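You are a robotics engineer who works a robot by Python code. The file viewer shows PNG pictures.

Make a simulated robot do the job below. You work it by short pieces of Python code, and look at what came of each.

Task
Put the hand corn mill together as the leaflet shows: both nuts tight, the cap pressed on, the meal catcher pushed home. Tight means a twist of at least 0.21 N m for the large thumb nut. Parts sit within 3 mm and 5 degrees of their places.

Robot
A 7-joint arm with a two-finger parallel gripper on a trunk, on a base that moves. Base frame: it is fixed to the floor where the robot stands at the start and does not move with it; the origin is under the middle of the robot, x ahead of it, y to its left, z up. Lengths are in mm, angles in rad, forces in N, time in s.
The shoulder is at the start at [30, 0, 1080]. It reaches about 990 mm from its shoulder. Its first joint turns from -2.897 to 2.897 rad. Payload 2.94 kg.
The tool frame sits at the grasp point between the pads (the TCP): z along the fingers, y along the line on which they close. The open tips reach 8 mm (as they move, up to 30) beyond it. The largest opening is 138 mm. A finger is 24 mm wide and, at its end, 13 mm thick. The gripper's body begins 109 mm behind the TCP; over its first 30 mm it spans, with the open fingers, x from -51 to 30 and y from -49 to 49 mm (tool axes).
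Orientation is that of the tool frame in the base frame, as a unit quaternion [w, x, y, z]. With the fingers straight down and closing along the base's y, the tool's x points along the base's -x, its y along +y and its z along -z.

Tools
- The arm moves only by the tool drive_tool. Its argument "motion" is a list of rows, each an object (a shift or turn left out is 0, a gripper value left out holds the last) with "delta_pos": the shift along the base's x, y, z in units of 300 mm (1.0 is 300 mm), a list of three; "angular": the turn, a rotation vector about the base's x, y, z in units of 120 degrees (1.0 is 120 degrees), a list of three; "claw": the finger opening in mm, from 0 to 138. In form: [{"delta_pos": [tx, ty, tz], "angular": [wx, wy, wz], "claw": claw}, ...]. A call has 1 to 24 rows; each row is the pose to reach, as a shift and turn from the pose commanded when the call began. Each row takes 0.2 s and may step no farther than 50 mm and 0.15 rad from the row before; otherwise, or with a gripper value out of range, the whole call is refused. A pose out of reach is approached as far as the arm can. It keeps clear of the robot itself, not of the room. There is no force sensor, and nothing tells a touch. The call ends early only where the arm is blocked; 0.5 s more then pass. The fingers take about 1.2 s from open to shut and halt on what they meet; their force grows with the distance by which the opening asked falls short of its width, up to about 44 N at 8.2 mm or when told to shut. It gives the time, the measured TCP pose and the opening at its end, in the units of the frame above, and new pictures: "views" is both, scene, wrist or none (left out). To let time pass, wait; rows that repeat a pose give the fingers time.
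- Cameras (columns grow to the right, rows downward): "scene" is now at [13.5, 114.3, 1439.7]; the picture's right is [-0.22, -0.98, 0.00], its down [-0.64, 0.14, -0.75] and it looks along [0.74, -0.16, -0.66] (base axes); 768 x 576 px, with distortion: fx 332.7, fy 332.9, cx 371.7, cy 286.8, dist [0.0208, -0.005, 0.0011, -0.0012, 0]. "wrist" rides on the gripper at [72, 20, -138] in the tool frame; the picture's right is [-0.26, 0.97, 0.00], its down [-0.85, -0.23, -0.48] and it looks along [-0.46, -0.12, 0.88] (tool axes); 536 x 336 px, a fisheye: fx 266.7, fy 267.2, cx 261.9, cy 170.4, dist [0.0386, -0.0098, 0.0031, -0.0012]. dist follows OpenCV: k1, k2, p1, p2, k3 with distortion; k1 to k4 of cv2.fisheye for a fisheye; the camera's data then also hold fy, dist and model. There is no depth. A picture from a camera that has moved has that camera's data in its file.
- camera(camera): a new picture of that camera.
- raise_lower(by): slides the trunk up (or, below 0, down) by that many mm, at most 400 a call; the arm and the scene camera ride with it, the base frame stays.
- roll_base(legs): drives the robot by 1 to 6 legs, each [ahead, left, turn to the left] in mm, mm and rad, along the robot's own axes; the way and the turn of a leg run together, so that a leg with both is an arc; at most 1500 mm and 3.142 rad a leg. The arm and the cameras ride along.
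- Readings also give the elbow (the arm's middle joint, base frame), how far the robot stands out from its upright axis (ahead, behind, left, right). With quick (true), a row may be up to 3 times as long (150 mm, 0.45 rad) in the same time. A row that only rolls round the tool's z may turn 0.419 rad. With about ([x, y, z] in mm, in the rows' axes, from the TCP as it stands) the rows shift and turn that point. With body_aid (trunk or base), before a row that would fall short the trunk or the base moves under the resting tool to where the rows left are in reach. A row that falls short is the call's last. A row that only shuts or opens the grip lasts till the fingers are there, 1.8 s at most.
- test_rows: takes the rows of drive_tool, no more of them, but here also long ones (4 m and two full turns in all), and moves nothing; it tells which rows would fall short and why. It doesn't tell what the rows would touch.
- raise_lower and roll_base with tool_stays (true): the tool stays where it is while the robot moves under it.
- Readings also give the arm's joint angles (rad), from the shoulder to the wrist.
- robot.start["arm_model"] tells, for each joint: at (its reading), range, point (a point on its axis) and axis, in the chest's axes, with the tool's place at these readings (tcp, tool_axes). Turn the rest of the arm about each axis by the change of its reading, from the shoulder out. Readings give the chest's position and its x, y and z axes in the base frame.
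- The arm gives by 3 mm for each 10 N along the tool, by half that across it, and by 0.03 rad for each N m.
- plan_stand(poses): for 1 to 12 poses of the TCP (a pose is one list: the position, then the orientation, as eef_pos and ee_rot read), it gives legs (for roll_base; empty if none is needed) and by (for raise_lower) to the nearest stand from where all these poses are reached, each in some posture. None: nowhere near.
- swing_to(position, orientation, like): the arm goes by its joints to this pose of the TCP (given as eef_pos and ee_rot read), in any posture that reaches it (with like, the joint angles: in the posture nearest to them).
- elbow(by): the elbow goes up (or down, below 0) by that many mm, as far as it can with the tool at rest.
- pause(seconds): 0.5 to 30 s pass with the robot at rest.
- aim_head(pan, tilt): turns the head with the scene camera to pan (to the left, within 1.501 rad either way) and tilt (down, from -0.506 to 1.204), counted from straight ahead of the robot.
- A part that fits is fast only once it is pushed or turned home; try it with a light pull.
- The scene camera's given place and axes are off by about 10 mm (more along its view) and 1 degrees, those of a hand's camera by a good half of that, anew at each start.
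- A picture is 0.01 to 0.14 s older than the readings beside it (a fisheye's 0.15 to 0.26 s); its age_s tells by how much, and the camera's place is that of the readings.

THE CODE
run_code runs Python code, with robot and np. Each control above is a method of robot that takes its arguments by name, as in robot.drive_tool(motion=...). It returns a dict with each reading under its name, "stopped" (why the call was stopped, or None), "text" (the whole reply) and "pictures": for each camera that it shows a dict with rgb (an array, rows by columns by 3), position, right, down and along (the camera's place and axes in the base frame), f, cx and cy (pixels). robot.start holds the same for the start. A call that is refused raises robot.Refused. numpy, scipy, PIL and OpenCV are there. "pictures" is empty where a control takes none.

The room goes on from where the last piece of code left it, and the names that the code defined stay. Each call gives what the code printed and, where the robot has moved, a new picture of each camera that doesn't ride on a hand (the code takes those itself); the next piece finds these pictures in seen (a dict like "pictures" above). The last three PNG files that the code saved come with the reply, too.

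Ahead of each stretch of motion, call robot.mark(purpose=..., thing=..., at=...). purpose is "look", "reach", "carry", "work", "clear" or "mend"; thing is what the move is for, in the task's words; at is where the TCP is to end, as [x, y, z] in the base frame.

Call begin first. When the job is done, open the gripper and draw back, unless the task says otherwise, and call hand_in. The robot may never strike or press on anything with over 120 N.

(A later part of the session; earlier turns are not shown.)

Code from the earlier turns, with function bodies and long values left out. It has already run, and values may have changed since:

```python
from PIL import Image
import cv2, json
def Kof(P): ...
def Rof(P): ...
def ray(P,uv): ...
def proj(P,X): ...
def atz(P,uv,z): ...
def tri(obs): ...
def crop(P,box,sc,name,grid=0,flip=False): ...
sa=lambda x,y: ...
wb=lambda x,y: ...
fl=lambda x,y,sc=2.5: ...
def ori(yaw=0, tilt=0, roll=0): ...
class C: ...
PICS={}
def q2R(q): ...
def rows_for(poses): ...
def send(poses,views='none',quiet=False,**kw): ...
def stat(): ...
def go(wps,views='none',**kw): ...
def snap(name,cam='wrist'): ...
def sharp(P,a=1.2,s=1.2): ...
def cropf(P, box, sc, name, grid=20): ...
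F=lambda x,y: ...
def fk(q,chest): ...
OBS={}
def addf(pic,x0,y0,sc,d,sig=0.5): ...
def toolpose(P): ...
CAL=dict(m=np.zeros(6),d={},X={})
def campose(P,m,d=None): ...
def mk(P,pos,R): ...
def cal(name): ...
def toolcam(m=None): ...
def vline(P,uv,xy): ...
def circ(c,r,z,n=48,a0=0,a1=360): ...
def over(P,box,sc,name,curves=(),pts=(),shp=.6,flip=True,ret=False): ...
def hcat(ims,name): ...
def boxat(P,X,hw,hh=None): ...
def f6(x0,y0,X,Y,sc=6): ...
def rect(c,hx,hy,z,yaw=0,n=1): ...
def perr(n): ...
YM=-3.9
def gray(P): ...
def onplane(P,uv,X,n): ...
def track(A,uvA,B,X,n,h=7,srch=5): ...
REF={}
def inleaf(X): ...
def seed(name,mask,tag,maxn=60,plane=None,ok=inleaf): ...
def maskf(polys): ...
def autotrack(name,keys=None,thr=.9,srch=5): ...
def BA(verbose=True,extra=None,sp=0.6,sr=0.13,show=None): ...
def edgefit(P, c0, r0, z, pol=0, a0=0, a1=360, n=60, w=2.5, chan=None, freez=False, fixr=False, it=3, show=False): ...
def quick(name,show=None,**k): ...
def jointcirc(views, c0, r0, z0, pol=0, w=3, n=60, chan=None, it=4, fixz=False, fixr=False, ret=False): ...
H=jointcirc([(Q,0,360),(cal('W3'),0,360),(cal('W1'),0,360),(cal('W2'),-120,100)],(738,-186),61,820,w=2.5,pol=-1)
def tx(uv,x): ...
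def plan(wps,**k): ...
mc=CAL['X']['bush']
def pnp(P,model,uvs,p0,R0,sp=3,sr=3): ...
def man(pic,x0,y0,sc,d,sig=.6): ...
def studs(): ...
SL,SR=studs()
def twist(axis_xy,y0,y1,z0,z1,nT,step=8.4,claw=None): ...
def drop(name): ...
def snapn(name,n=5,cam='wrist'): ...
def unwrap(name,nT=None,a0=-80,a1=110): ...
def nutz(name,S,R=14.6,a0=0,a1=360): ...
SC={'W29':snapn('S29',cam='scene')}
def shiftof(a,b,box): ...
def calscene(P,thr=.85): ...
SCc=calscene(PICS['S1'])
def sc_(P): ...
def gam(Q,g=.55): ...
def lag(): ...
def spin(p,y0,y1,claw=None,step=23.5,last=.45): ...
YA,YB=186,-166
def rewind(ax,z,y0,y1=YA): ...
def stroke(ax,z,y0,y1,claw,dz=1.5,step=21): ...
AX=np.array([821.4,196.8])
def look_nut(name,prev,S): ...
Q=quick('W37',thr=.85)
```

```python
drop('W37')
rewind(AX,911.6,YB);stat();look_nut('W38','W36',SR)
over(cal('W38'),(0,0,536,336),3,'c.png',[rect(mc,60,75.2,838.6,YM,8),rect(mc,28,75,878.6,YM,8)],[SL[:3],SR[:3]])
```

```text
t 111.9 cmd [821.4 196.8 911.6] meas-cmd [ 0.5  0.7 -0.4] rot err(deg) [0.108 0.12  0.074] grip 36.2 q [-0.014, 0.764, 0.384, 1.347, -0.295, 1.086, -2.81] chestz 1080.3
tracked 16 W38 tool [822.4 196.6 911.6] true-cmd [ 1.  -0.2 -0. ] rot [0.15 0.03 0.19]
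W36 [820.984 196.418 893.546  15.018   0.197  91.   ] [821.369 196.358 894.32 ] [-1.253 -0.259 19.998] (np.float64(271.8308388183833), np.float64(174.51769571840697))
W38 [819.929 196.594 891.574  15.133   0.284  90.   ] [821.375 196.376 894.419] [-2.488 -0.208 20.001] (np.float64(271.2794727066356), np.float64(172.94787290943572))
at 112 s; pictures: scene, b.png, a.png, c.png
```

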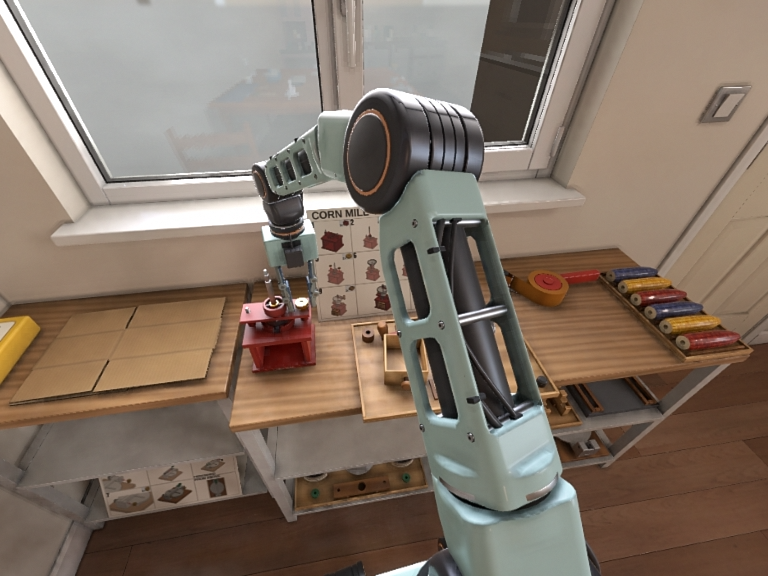

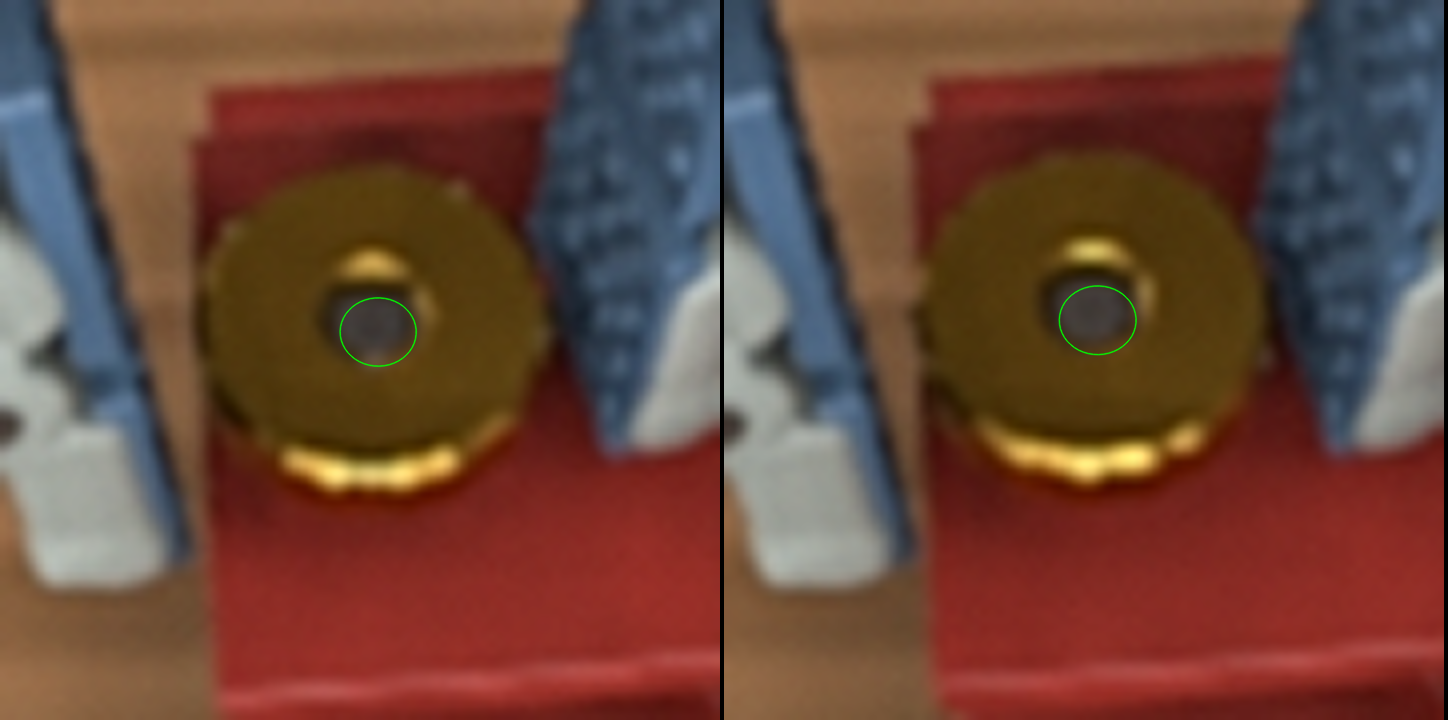

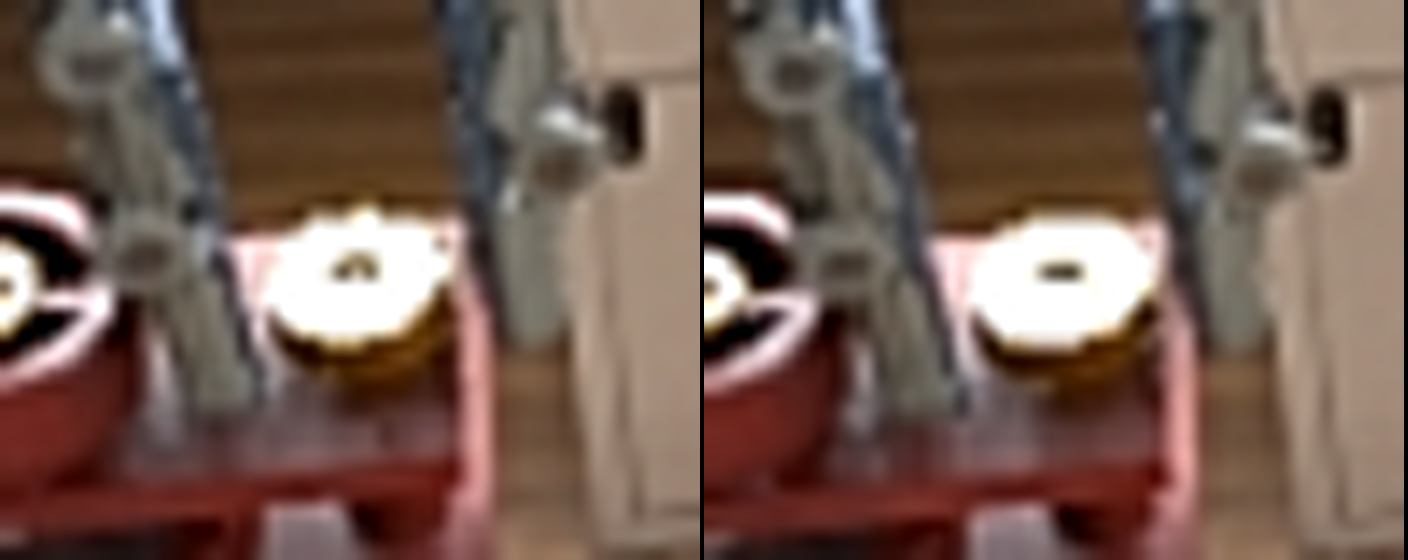

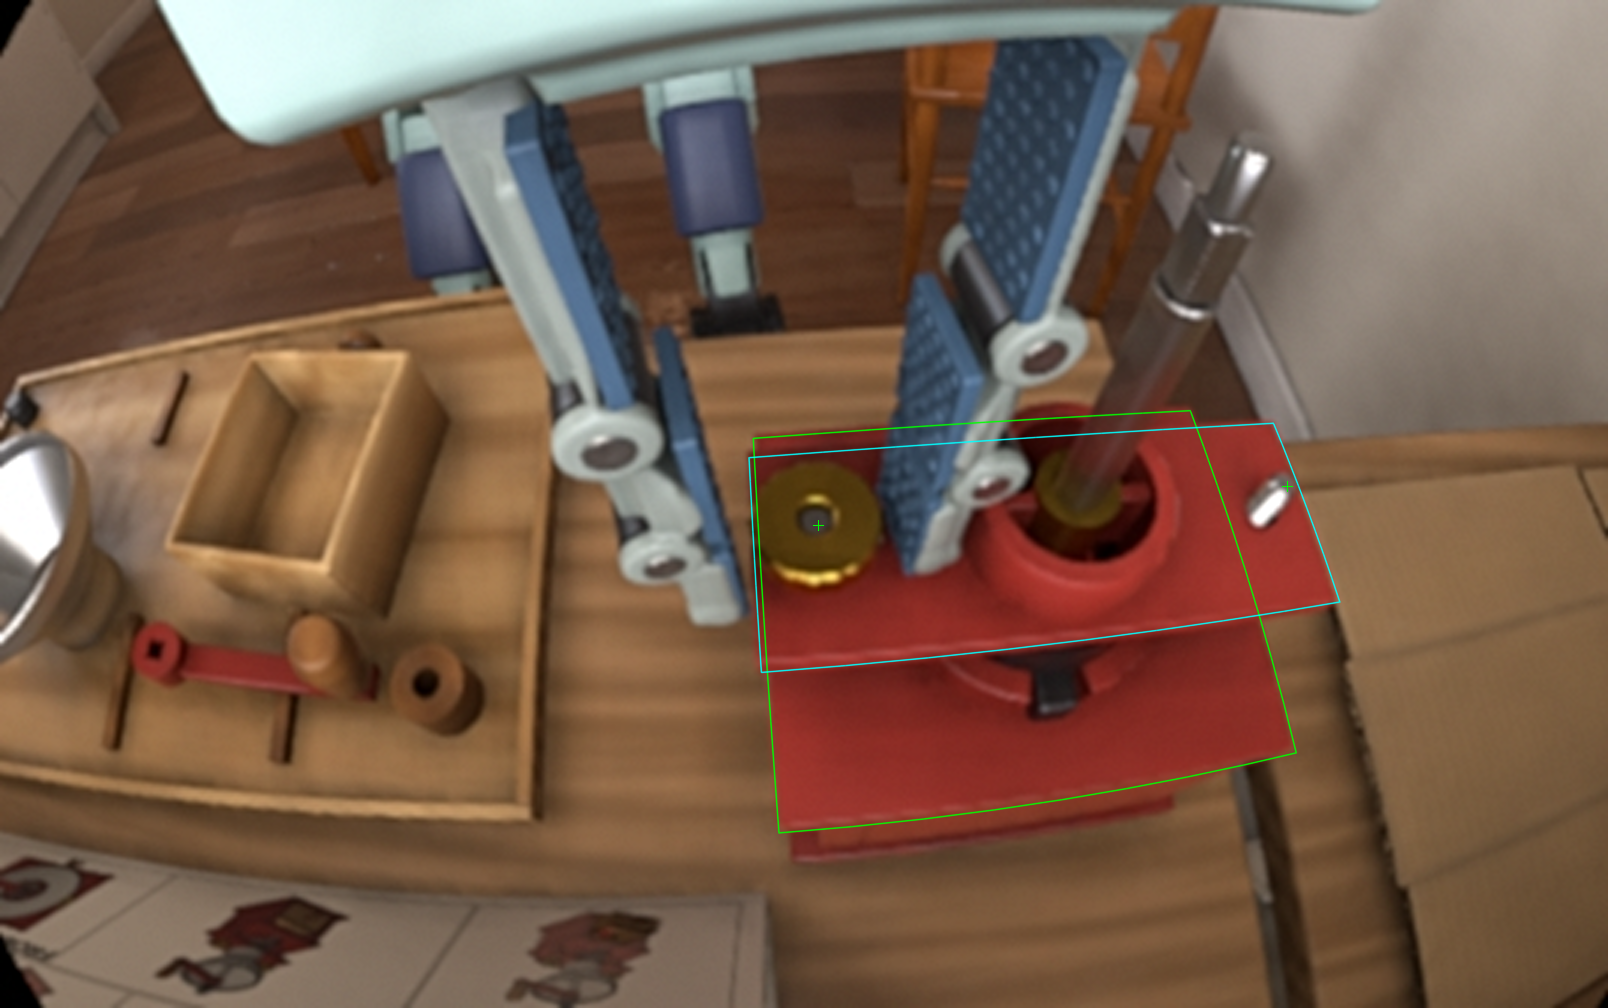

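```python
def fklag():
    p,R=fk(C.last['joint angles'],C.last['chest position']);return np.degrees((R*C.R.inv()).as_rotvec())[2]
print('free',lag(),fklag())
p=np.array([820.8,196.8,912.3])
send([(p,C.R,24)],quiet=True);print('gripped',lag(),fklag(),C.last['gripper_width'])
yaw=YA
def nudge(d):
    global yaw
    send([(C.p,ori(yaw-d*t),None) for t in(.4,.8,1)],quiet=True);yaw-=d;print('yaw',yaw,'lag',round(lag(),2),round(fklag(),2),'grip',C.last['gripper_width'],np.array(C.last['eef_pos'])-C.p)
nudge(12)
```

```text
free 0.07373784767012982 0.12314291245323247
gripped 0.07373779855149165 0.11180552939973654 30.0
yaw 174 lag 0.5 0.55 grip 29.1 [0.3 0.1 0.2]
at 114 s; pictures: scene
```

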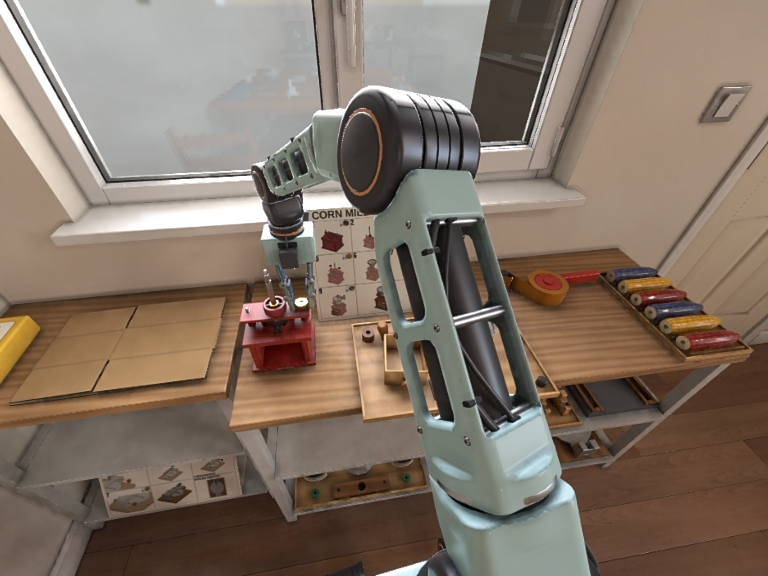

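```python
nudge(15)
Q=quick('W39',thr=.85);drop('W39')
over(Q,(0,0,536,336),3,'c.png',[rect(mc,60,75.2,838.6,YM,8),rect(mc,28,75,878.6,YM,8)],[SL[:3],SR[:3],CAL['X']['hold'],CAL['X']['crank'],CAL['X']['tBL']])
```

```text
yaw 159 lag 0.27 0.25 grip 29.1 [0.2 0.  0.2]
tracked 10 W39 tool [822.3 196.5 912.5] true-cmd [ 1.5 -0.3  0.2] rot [ 0.07 -0.15  0.59]
at 115 s; pictures: scene, c.png
```

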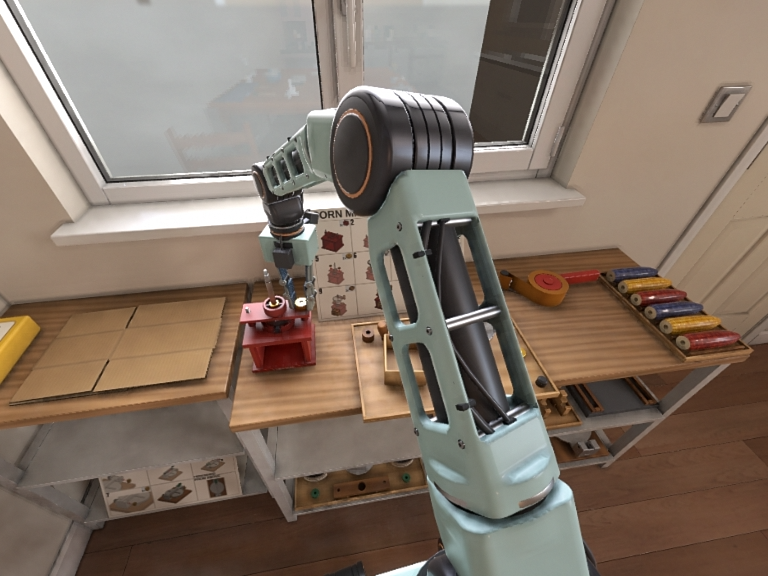

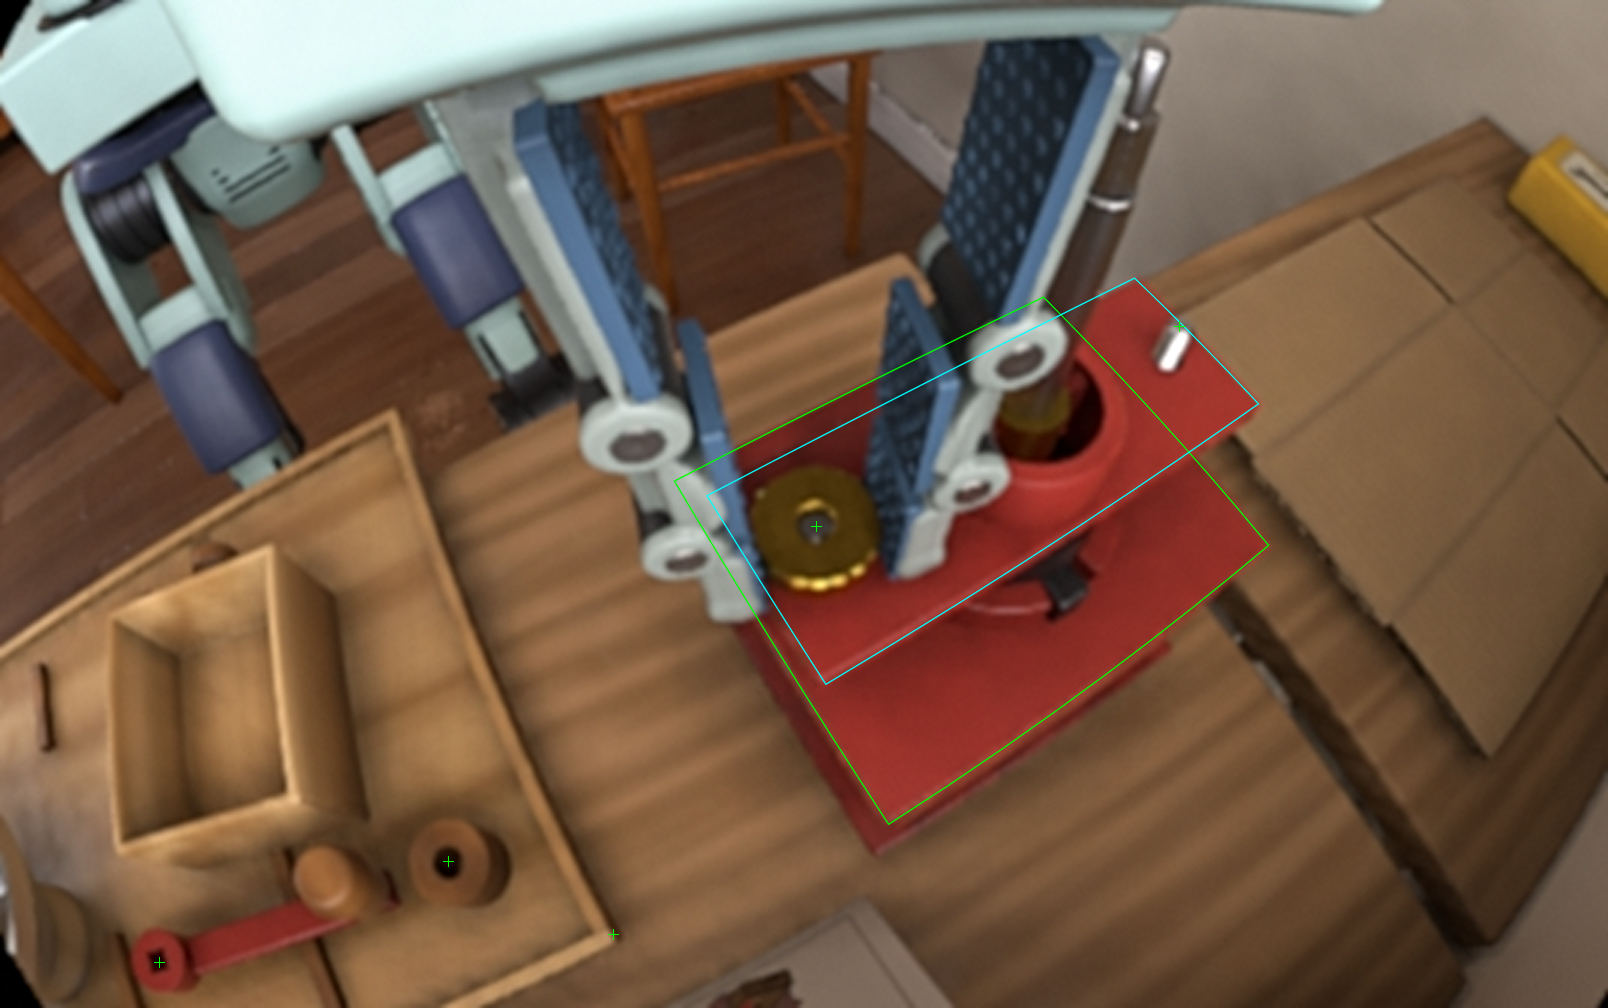

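```python
def knurl(name):
    # brightness round the nut's upper edge, against the angle in the hand's frame
    T=toolcam();im=PICS[name]['rgb'].astype(np.float32);e=nutz(name,SR)[2];a=np.radians(np.arange(-50,80,.25));o=[]
    for r_ in np.arange(13,16.5,.1):
        uv=proj(T,np.c_[e[0]+r_*np.cos(a),e[1]+r_*np.sin(a),np.full(len(a),20.)]).astype(np.float32)
        o.append(cv2.remap(im,uv[None,:,0].copy(),uv[None,:,1].copy(),cv2.INTER_CUBIC)[0])
    return np.clip(np.array(o),0,255).astype(np.uint8)
send([(C.p,C.R,15)],quiet=True);print(lag(),fklag(),C.last['gripper_width']);snapn('K0');ks=['K0']
for i in range(4):
    nudge(5);snapn(f'K{i+1}');ks.append(f'K{i+1}')
Image.fromarray(np.vstack([over(PICS[k],(245,180,300,203),14,'',ret=True,shp=1) for k in ks])).save('a.png')
```

```text
0.13395053482086167 0.018461367393999426 29.1
yaw 154 lag 0.57 0.48 grip 29.1 [0.2 0.  0.2]
yaw 149 lag 0.73 0.61 grip 29.1 [0.2 0.  0.1]
yaw 144 lag 0.47 0.52 grip 29.1 [0.2 0.  0.1]
yaw 139 lag 0.65 0.59 grip 29.1 [0.2 0.  0.1]
at 119 s; pictures: scene, a.png
```

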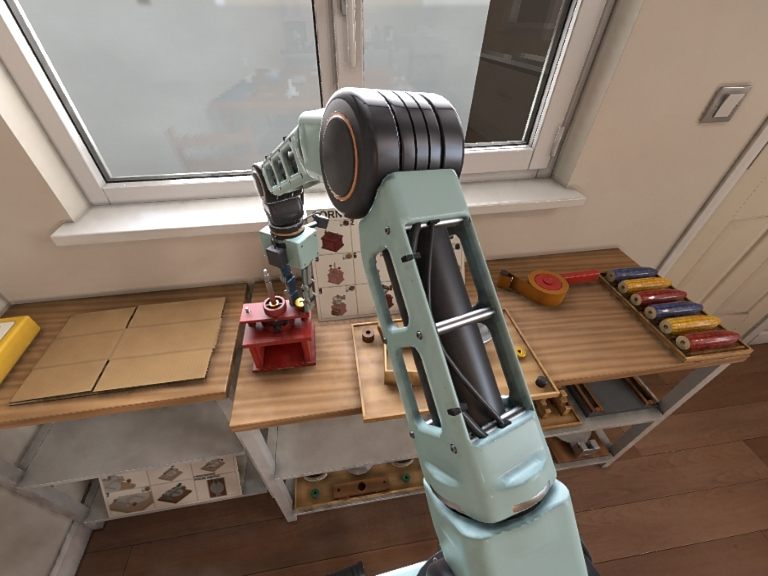

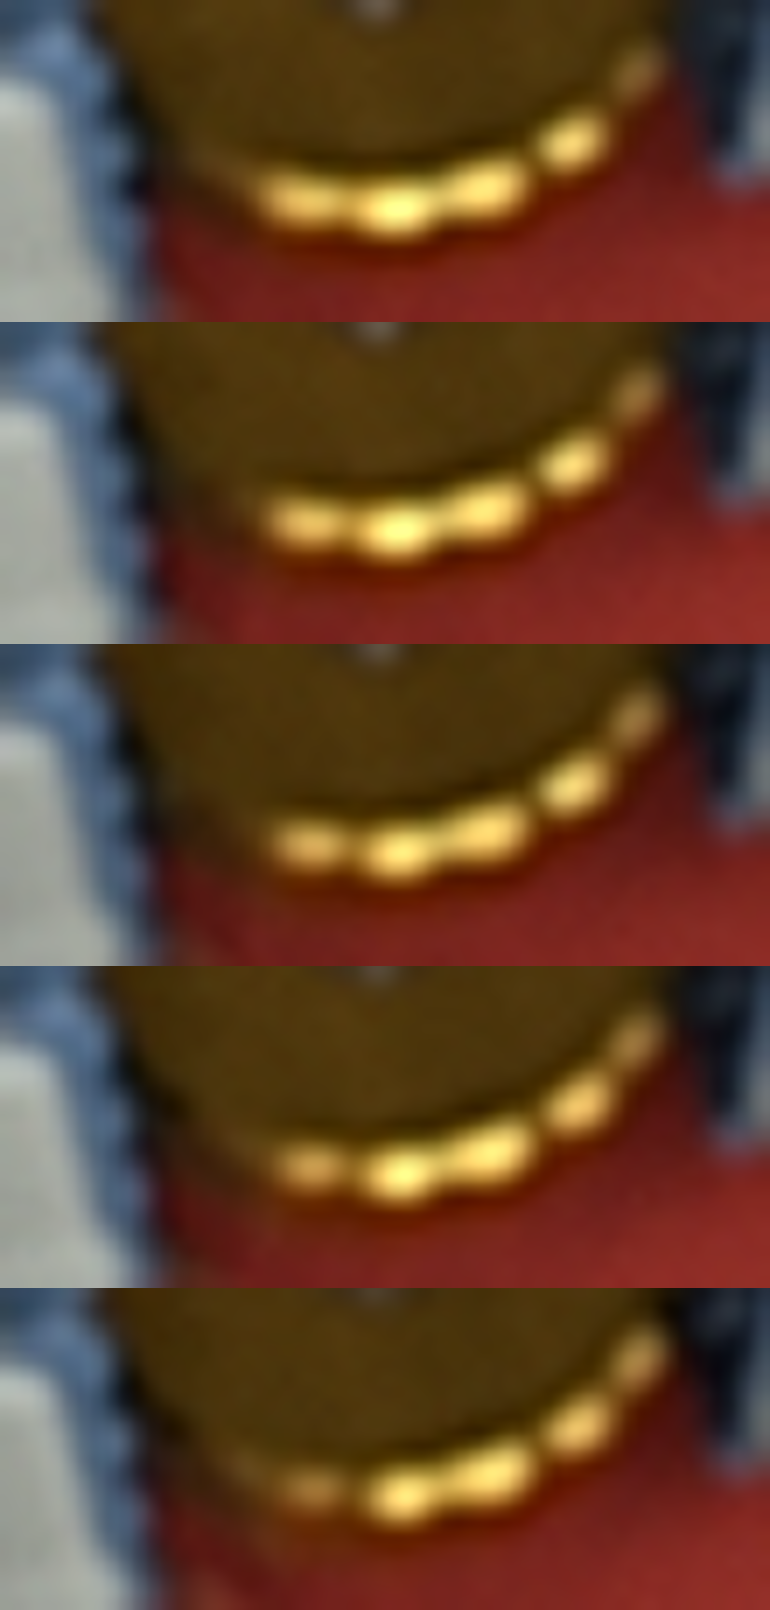

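```python
def millshift():
    P=snapn('Sx',cam='scene');A=gray(SC['W32']);B=gray(P);o=[]
    for (x0,y0,x1,y1) in[(238,335,262,352),(246,360,262,378),(300,356,322,374),(352,398,374,424)]:
        wm=np.array([[1,0,x0],[0,1,y0]],np.float32)
        try: cc,wm=cv2.findTransformECC(A[y0:y1,x0:x1].copy(),B,wm,cv2.MOTION_TRANSLATION,(3,100,1e-6),None,1);o.append((round(cc,2),(wm[:,2]-[x0,y0]).round(2).tolist()))
        except Exception as e: o.append(None)
    print('mill shift px',o)
millshift();ks=['K4']
for i in range(3):
    nudge(15);snapn(f'K{i+5}');ks.append(f'K{i+5}');millshift()
    if lag()>1.05: break
Image.fromarray(np.vstack([over(PICS[k],(245,180,300,203),14,'',ret=True,shp=1) for k in ks])).save('a.png')
```

```text
mill shift px [(1.0, [0.17, 0.17]), (1.0, [0.18, 0.13]), (1.0, [0.02, 0.16]), (1.0, [0.1, 0.17])]
yaw 124 lag 0.72 0.58 grip 29.1 [ 0.3 -0.2  0.1]
mill shift px [(1.0, [0.13, 0.21]), (1.0, [0.18, 0.17]), (0.99, [-0.06, 0.19]), (1.0, [0.09, 0.18])]
yaw 109 lag 0.95 0.86 grip 29.3 [ 0.3 -0.3  0.1]
mill shift px [(1.0, [0.12, 0.21]), (1.0, [0.1, 0.15]), (0.99, [-0.03, 0.2]), (1.0, [0.04, 0.2])]
yaw 94 lag 0.94 1.06 grip 29.3 [ 0.1 -0.4  0.1]
mill shift px [(1.0, [0.16, 0.19]), (1.0, [0.18, 0.14]), (0.99, [-0.04, 0.17]), (1.0, [0.11, 0.2])]
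at 121 s; pictures: scene, a.png
```

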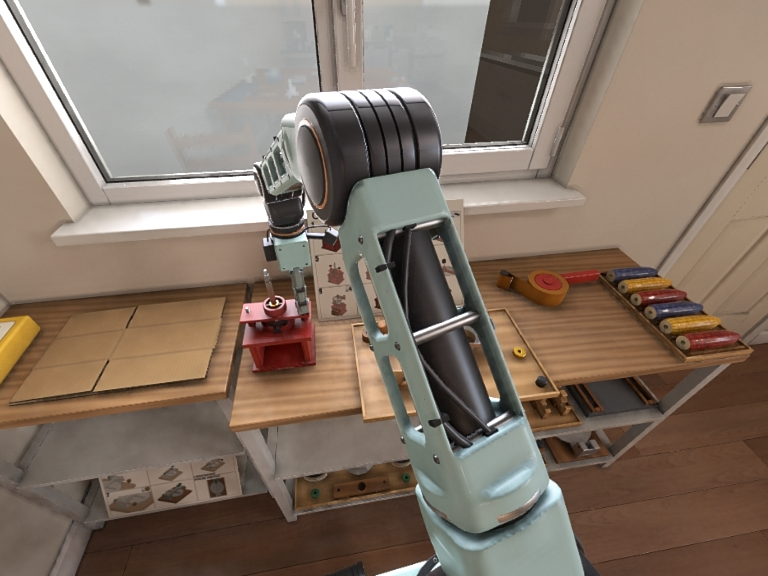

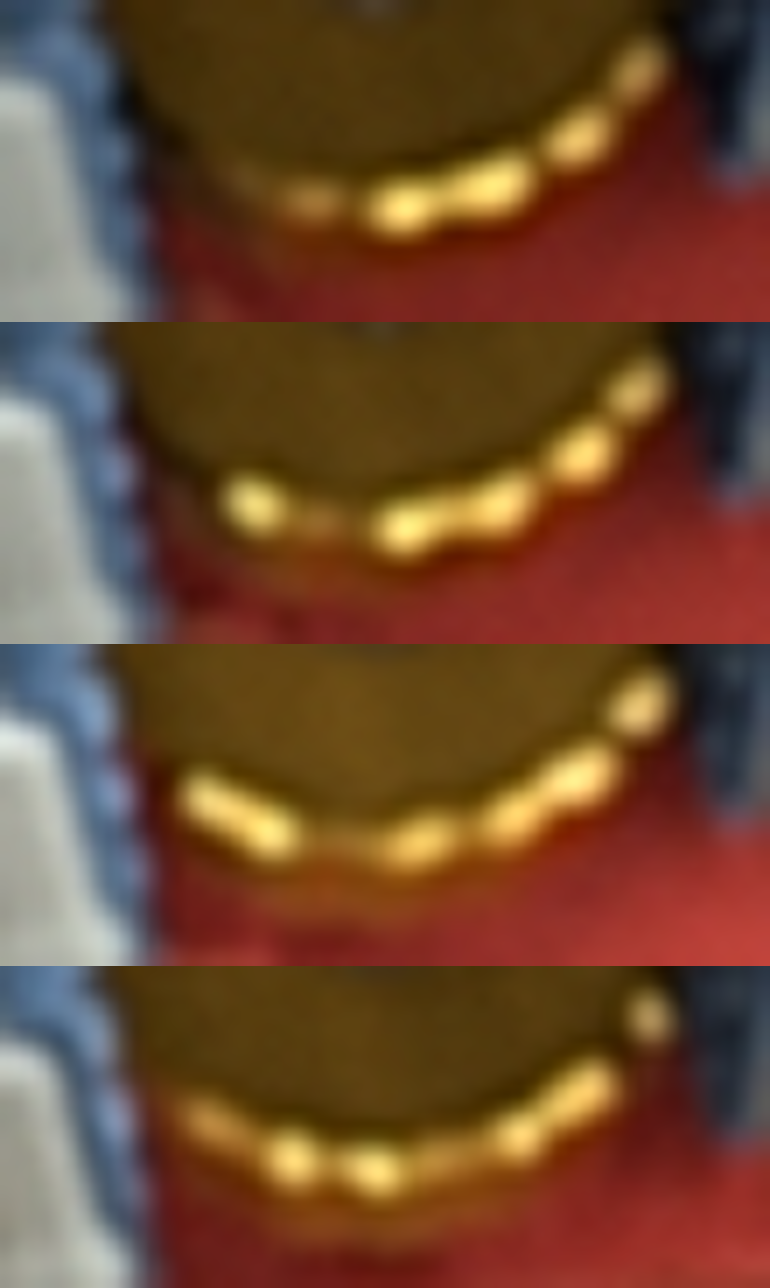

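```python
robot.mark(purpose='clear',thing='first thumb nut',at=[815,180,950])
send([(C.p,C.R,37)],quiet=True);print('free lag',lag(),fklag())
pl=plan([([820.8,196.8,950],),([760,-40,935],ori(90),42),([674.3,-305,880],ori(86),42),([674.3,-305,825],)],blend=35)
robot.mark(purpose='reach',thing='second thumb nut',at=[674,-305,780])
send(pl)
Q=quick('W40',thr=.85);tp,tR=Q['tool']
print(('W40','nutR') in OBS,CAL['X']['nutR'],tR.inv().apply(CAL['X']['nutR']-tp))
over(Q,(0,0,536,336),3,'a.png',[circ(CAL['X']['nutR'],15,759.7),circ(H,H[3],H[2])],[CAL['X'][k] for k in['nutR','cap','tFR','tBR','dFR']])
```

```text
free lag -0.1897956416864548 -0.26038352990681635
t 125.7 cmd [ 674.3 -305.   825. ] meas-cmd [-1.2  0.3 -0.8] rot err(deg) [ 0.24  -0.089  0.112] grip 42.2 q [0.649, 0.77, -0.077, 1.571, 0.079, 0.806, -2.26] chestz 1080.5
tracked 12 W40 tool [ 672.7 -304.9  825.9] true-cmd [-1.6  0.1  0.9] rot [ 0.24 -0.2   0.04]
True [ 673.329 -305.245  759.046] [ 0.609 -0.482 66.834]
at 126 s; pictures: scene, a.png
```

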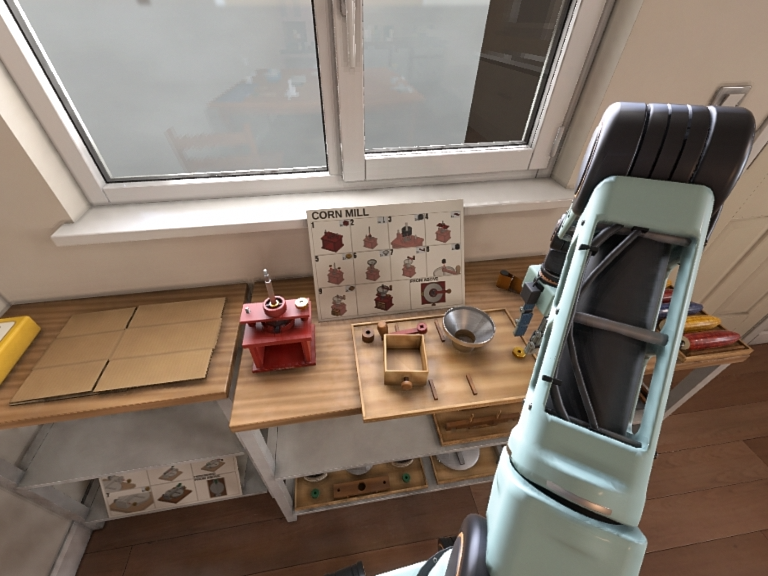

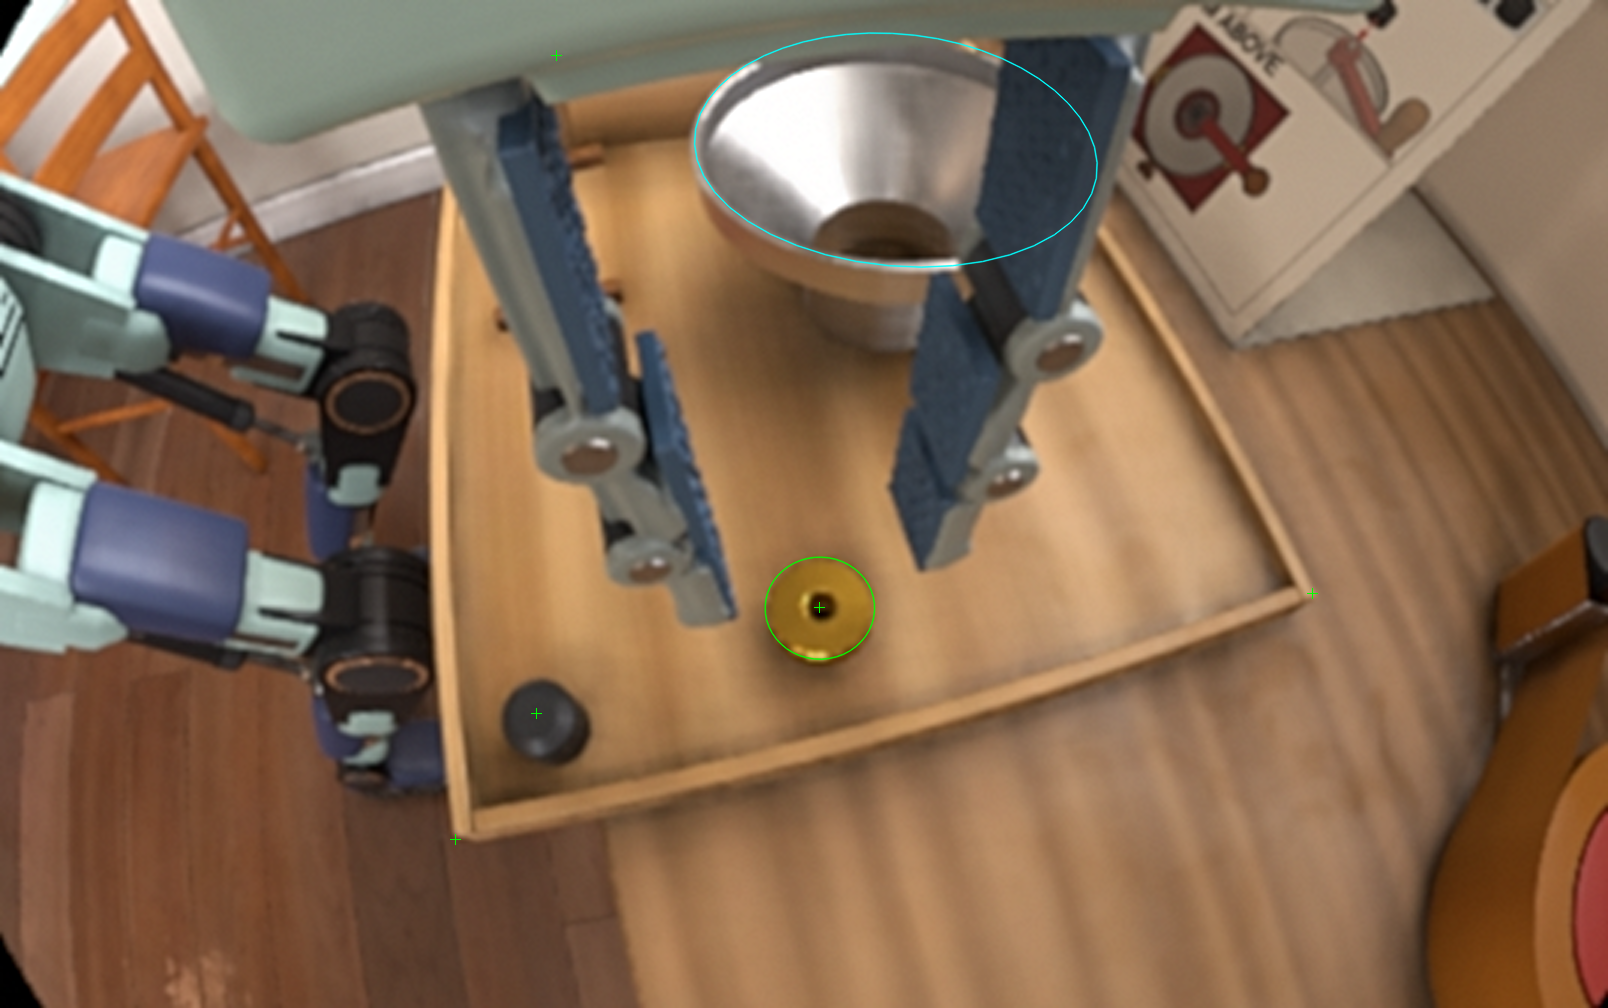

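```python
man('W40',0,0,3,dict(cap=(536,712),tBR=(1312,595)),.7)
go([([673.9,-305.4,779.4],)],step=20)
Q=quick('W41',thr=.85);tp,tR=Q['tool'];e=tR.inv().apply(CAL['X']['nutR']-tp);print(e)
REF.pop('nutR',None)
assert np.hypot(e[0],e[1])<2.5
send([(C.p,C.R,25.5)]);assert 28.5<C.last['gripper_width']<31
snapn('W42')
pl=plan([([675,-303,870],ori(92)),([735,60,1010],ori(140)),([790,300,1010],ori(178)),([829.8,317,965],ori(YA)),([829.8,317,934],ori(YA))],blend=30,ang=.14)
# clearance of the finger tips and body from the shaft on the way
for p,R,c in pl[-14:]: 
    s=R.inv().apply(np.array([826.5,256.8,992])-p);print(p.round(0),s.round(0))
```

```text
t 127.0 cmd [ 673.9 -305.4  779.4] meas-cmd [-1.3 -0.1 -0.2] rot err(deg) [ 0.156 -0.168  0.112] grip 42.2 q [0.66, 0.853, -0.065, 1.567, 0.079, 0.724, -2.262] chestz 1080.5
tracked 4 W41 tool [ 672.6 -306.   779.3] true-cmd [-1.3 -0.6 -0.1] rot [ 0.13 -0.12  0.01]
[-0.827 -0.531 19.988]
t 127.7 cmd [ 673.9 -305.4  779.4] meas-cmd [-1.2 -0.2 -0.2] rot err(deg) [ 0.156 -0.168  0.112] grip 29.2 q [0.66, 0.853, -0.065, 1.567, 0.079, 0.724, -2.262] chestz 1080.4
[709. -99. 949.] [-254. -275.  -43.]
[715. -61. 963.] [-202. -270.  -29.]
[721. -24. 978.] [-152. -258.  -14.]
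[727.  13. 992.] [-107. -240.   -0.]
[ 734.   51. 1005.] [ -66. -216.   13.]
[ 742.   90. 1010.] [ -27. -185.   18.]
[ 751.  130. 1010.] [   4. -148.   18.]
[ 760.  169. 1010.] [  27. -107.   18.]
[ 769.  208. 1010.] [ 41. -63.  18.]
[ 778.  248. 1010.] [ 46. -17.  18.]
[ 788.  287. 1008.] [40. 27. 16.]
[811. 309. 986.] [13. 53. -6.]
[830. 317. 952.] [-10.  60. -40.]
[830. 317. 934.] [-10.  60. -58.]
at 128 s; pictures: scene
```

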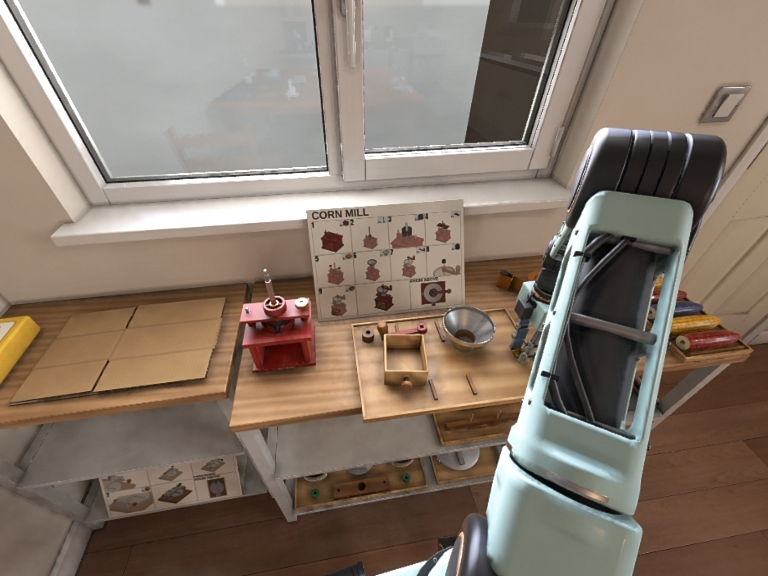

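```python
pl=plan([([675,-303,870],ori(92)),([730,60,990],ori(140)),([775,322,990],ori(178)),([829.8,317.5,962],ori(YA)),([829.8,317,934],ori(YA))],blend=25,ang=.14)
print(len(pl),robot.test_rows(motion=rows_for(pl))['text'])
robot.mark(purpose='carry',thing='second thumb nut',at=[829.8,317,918])
send(pl)
Q=quick('W43',thr=.85)
over(Q,(60,60,400,320),4.5,'a.png',[rect(mc,60,75.2,838.6,YM,8),rect(mc,28,75,878.6,YM,8),circ(SR,14.6,894.4)],[SL[:3],SR[:3]]+[CAL['X'][k] for k in['sFL','sBL','sBR','sFR','mBR','mBL','mFL']])
hcat([over(PICS[n],(236,145,306,215),10,'',[],ret=True,shp=1) for n in['W26','W43']],'b.png')
print([k for a,k in OBS if a=='W43'])
```

```text
21 every row is in reach
t 132.4 cmd [829.8 317.  934. ] meas-cmd [-1.   1.  -0.7] rot err(deg) [-0.235  0.102  0.074] grip 29.2 q [-0.229, 0.888, 0.417, 1.058, -0.339, 1.26, -2.639] chestz 1080.1
tracked 13 W43 tool [829.  317.7 934. ] true-cmd [-0.8  0.7 -0. ] rot [-0.22  0.15  0.12]
['La0', 'La7', 'La8', 'La11', 'La20', 'Lb2', 'Lb15', 'tBL', 'crank', 'dFL', 'dBL', 'dBR', 'hold']
at 132 s; pictures: scene, a.png, b.png
```

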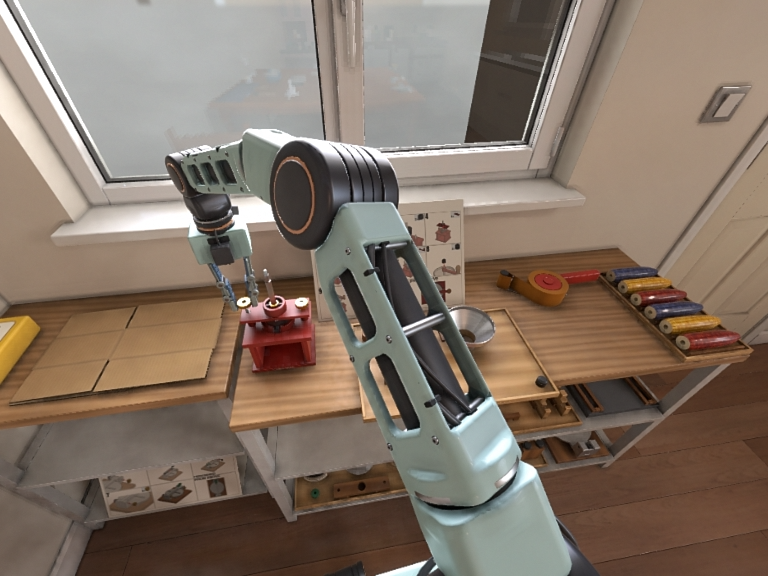

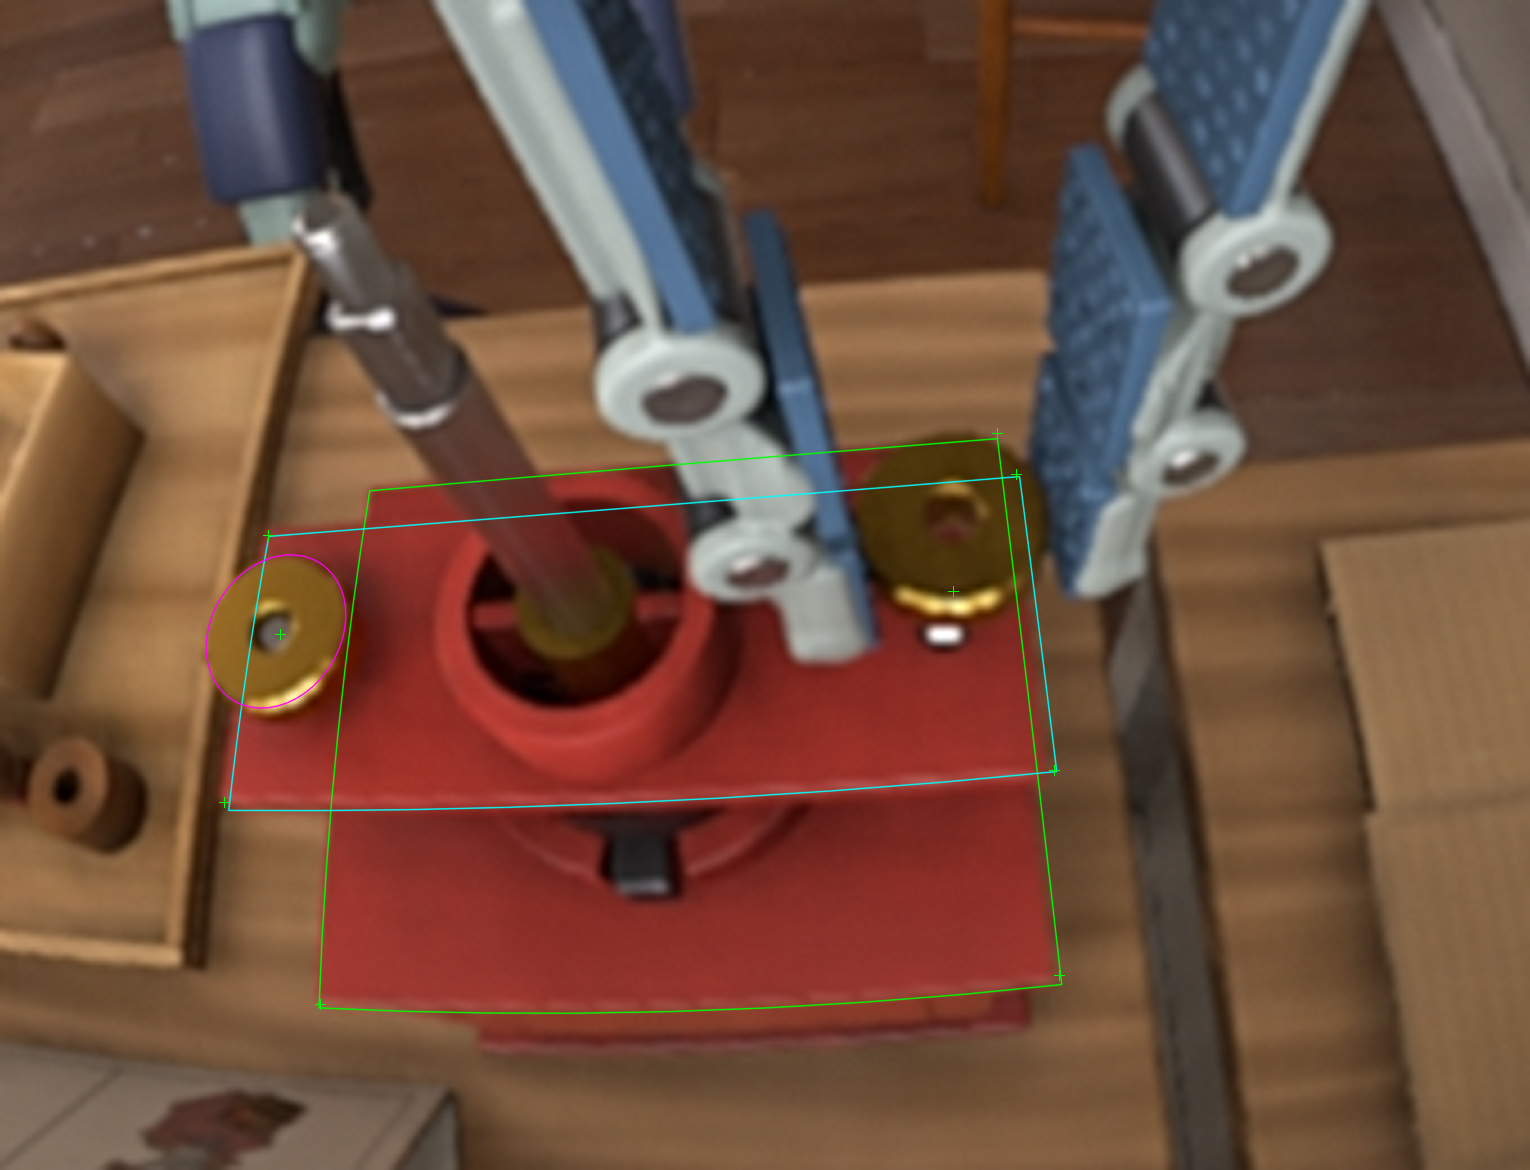

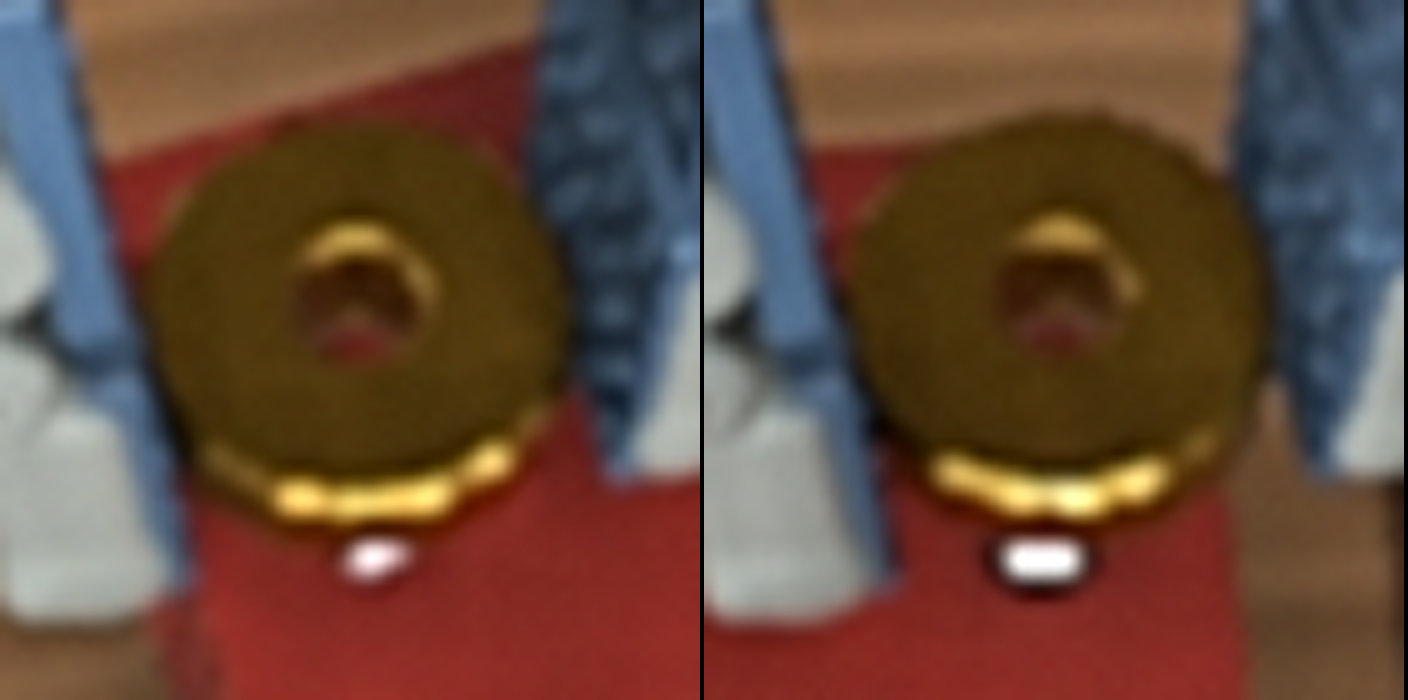

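```python
go([([831.0,316.0,929],),([831.0,316.0,914.5],)],step=4.5,blend=0)
Q=quick('W44',thr=.85)
hcat([over(cal(n),(236,145,306,215),10,'',[circ(S_,3.2,S_[2])],ret=True,shp=1) for n,S_ in[('W28',SR),('W44',SL)]],'b.png')
```

```text
t 133.6 cmd [831.  316.  914.5] meas-cmd [-0.2  1.2  4.6] rot err(deg) [-0.12   0.108  0.074] grip 29.2 q [-0.227, 0.909, 0.414, 1.063, -0.344, 1.234, -2.639] chestz 1080.5
tracked 9 W44 tool [830.7 317.  919.2] true-cmd [-0.3  1.   4.7] rot [-0.1   0.1   0.08]
at 134 s; pictures: scene, b.png
```

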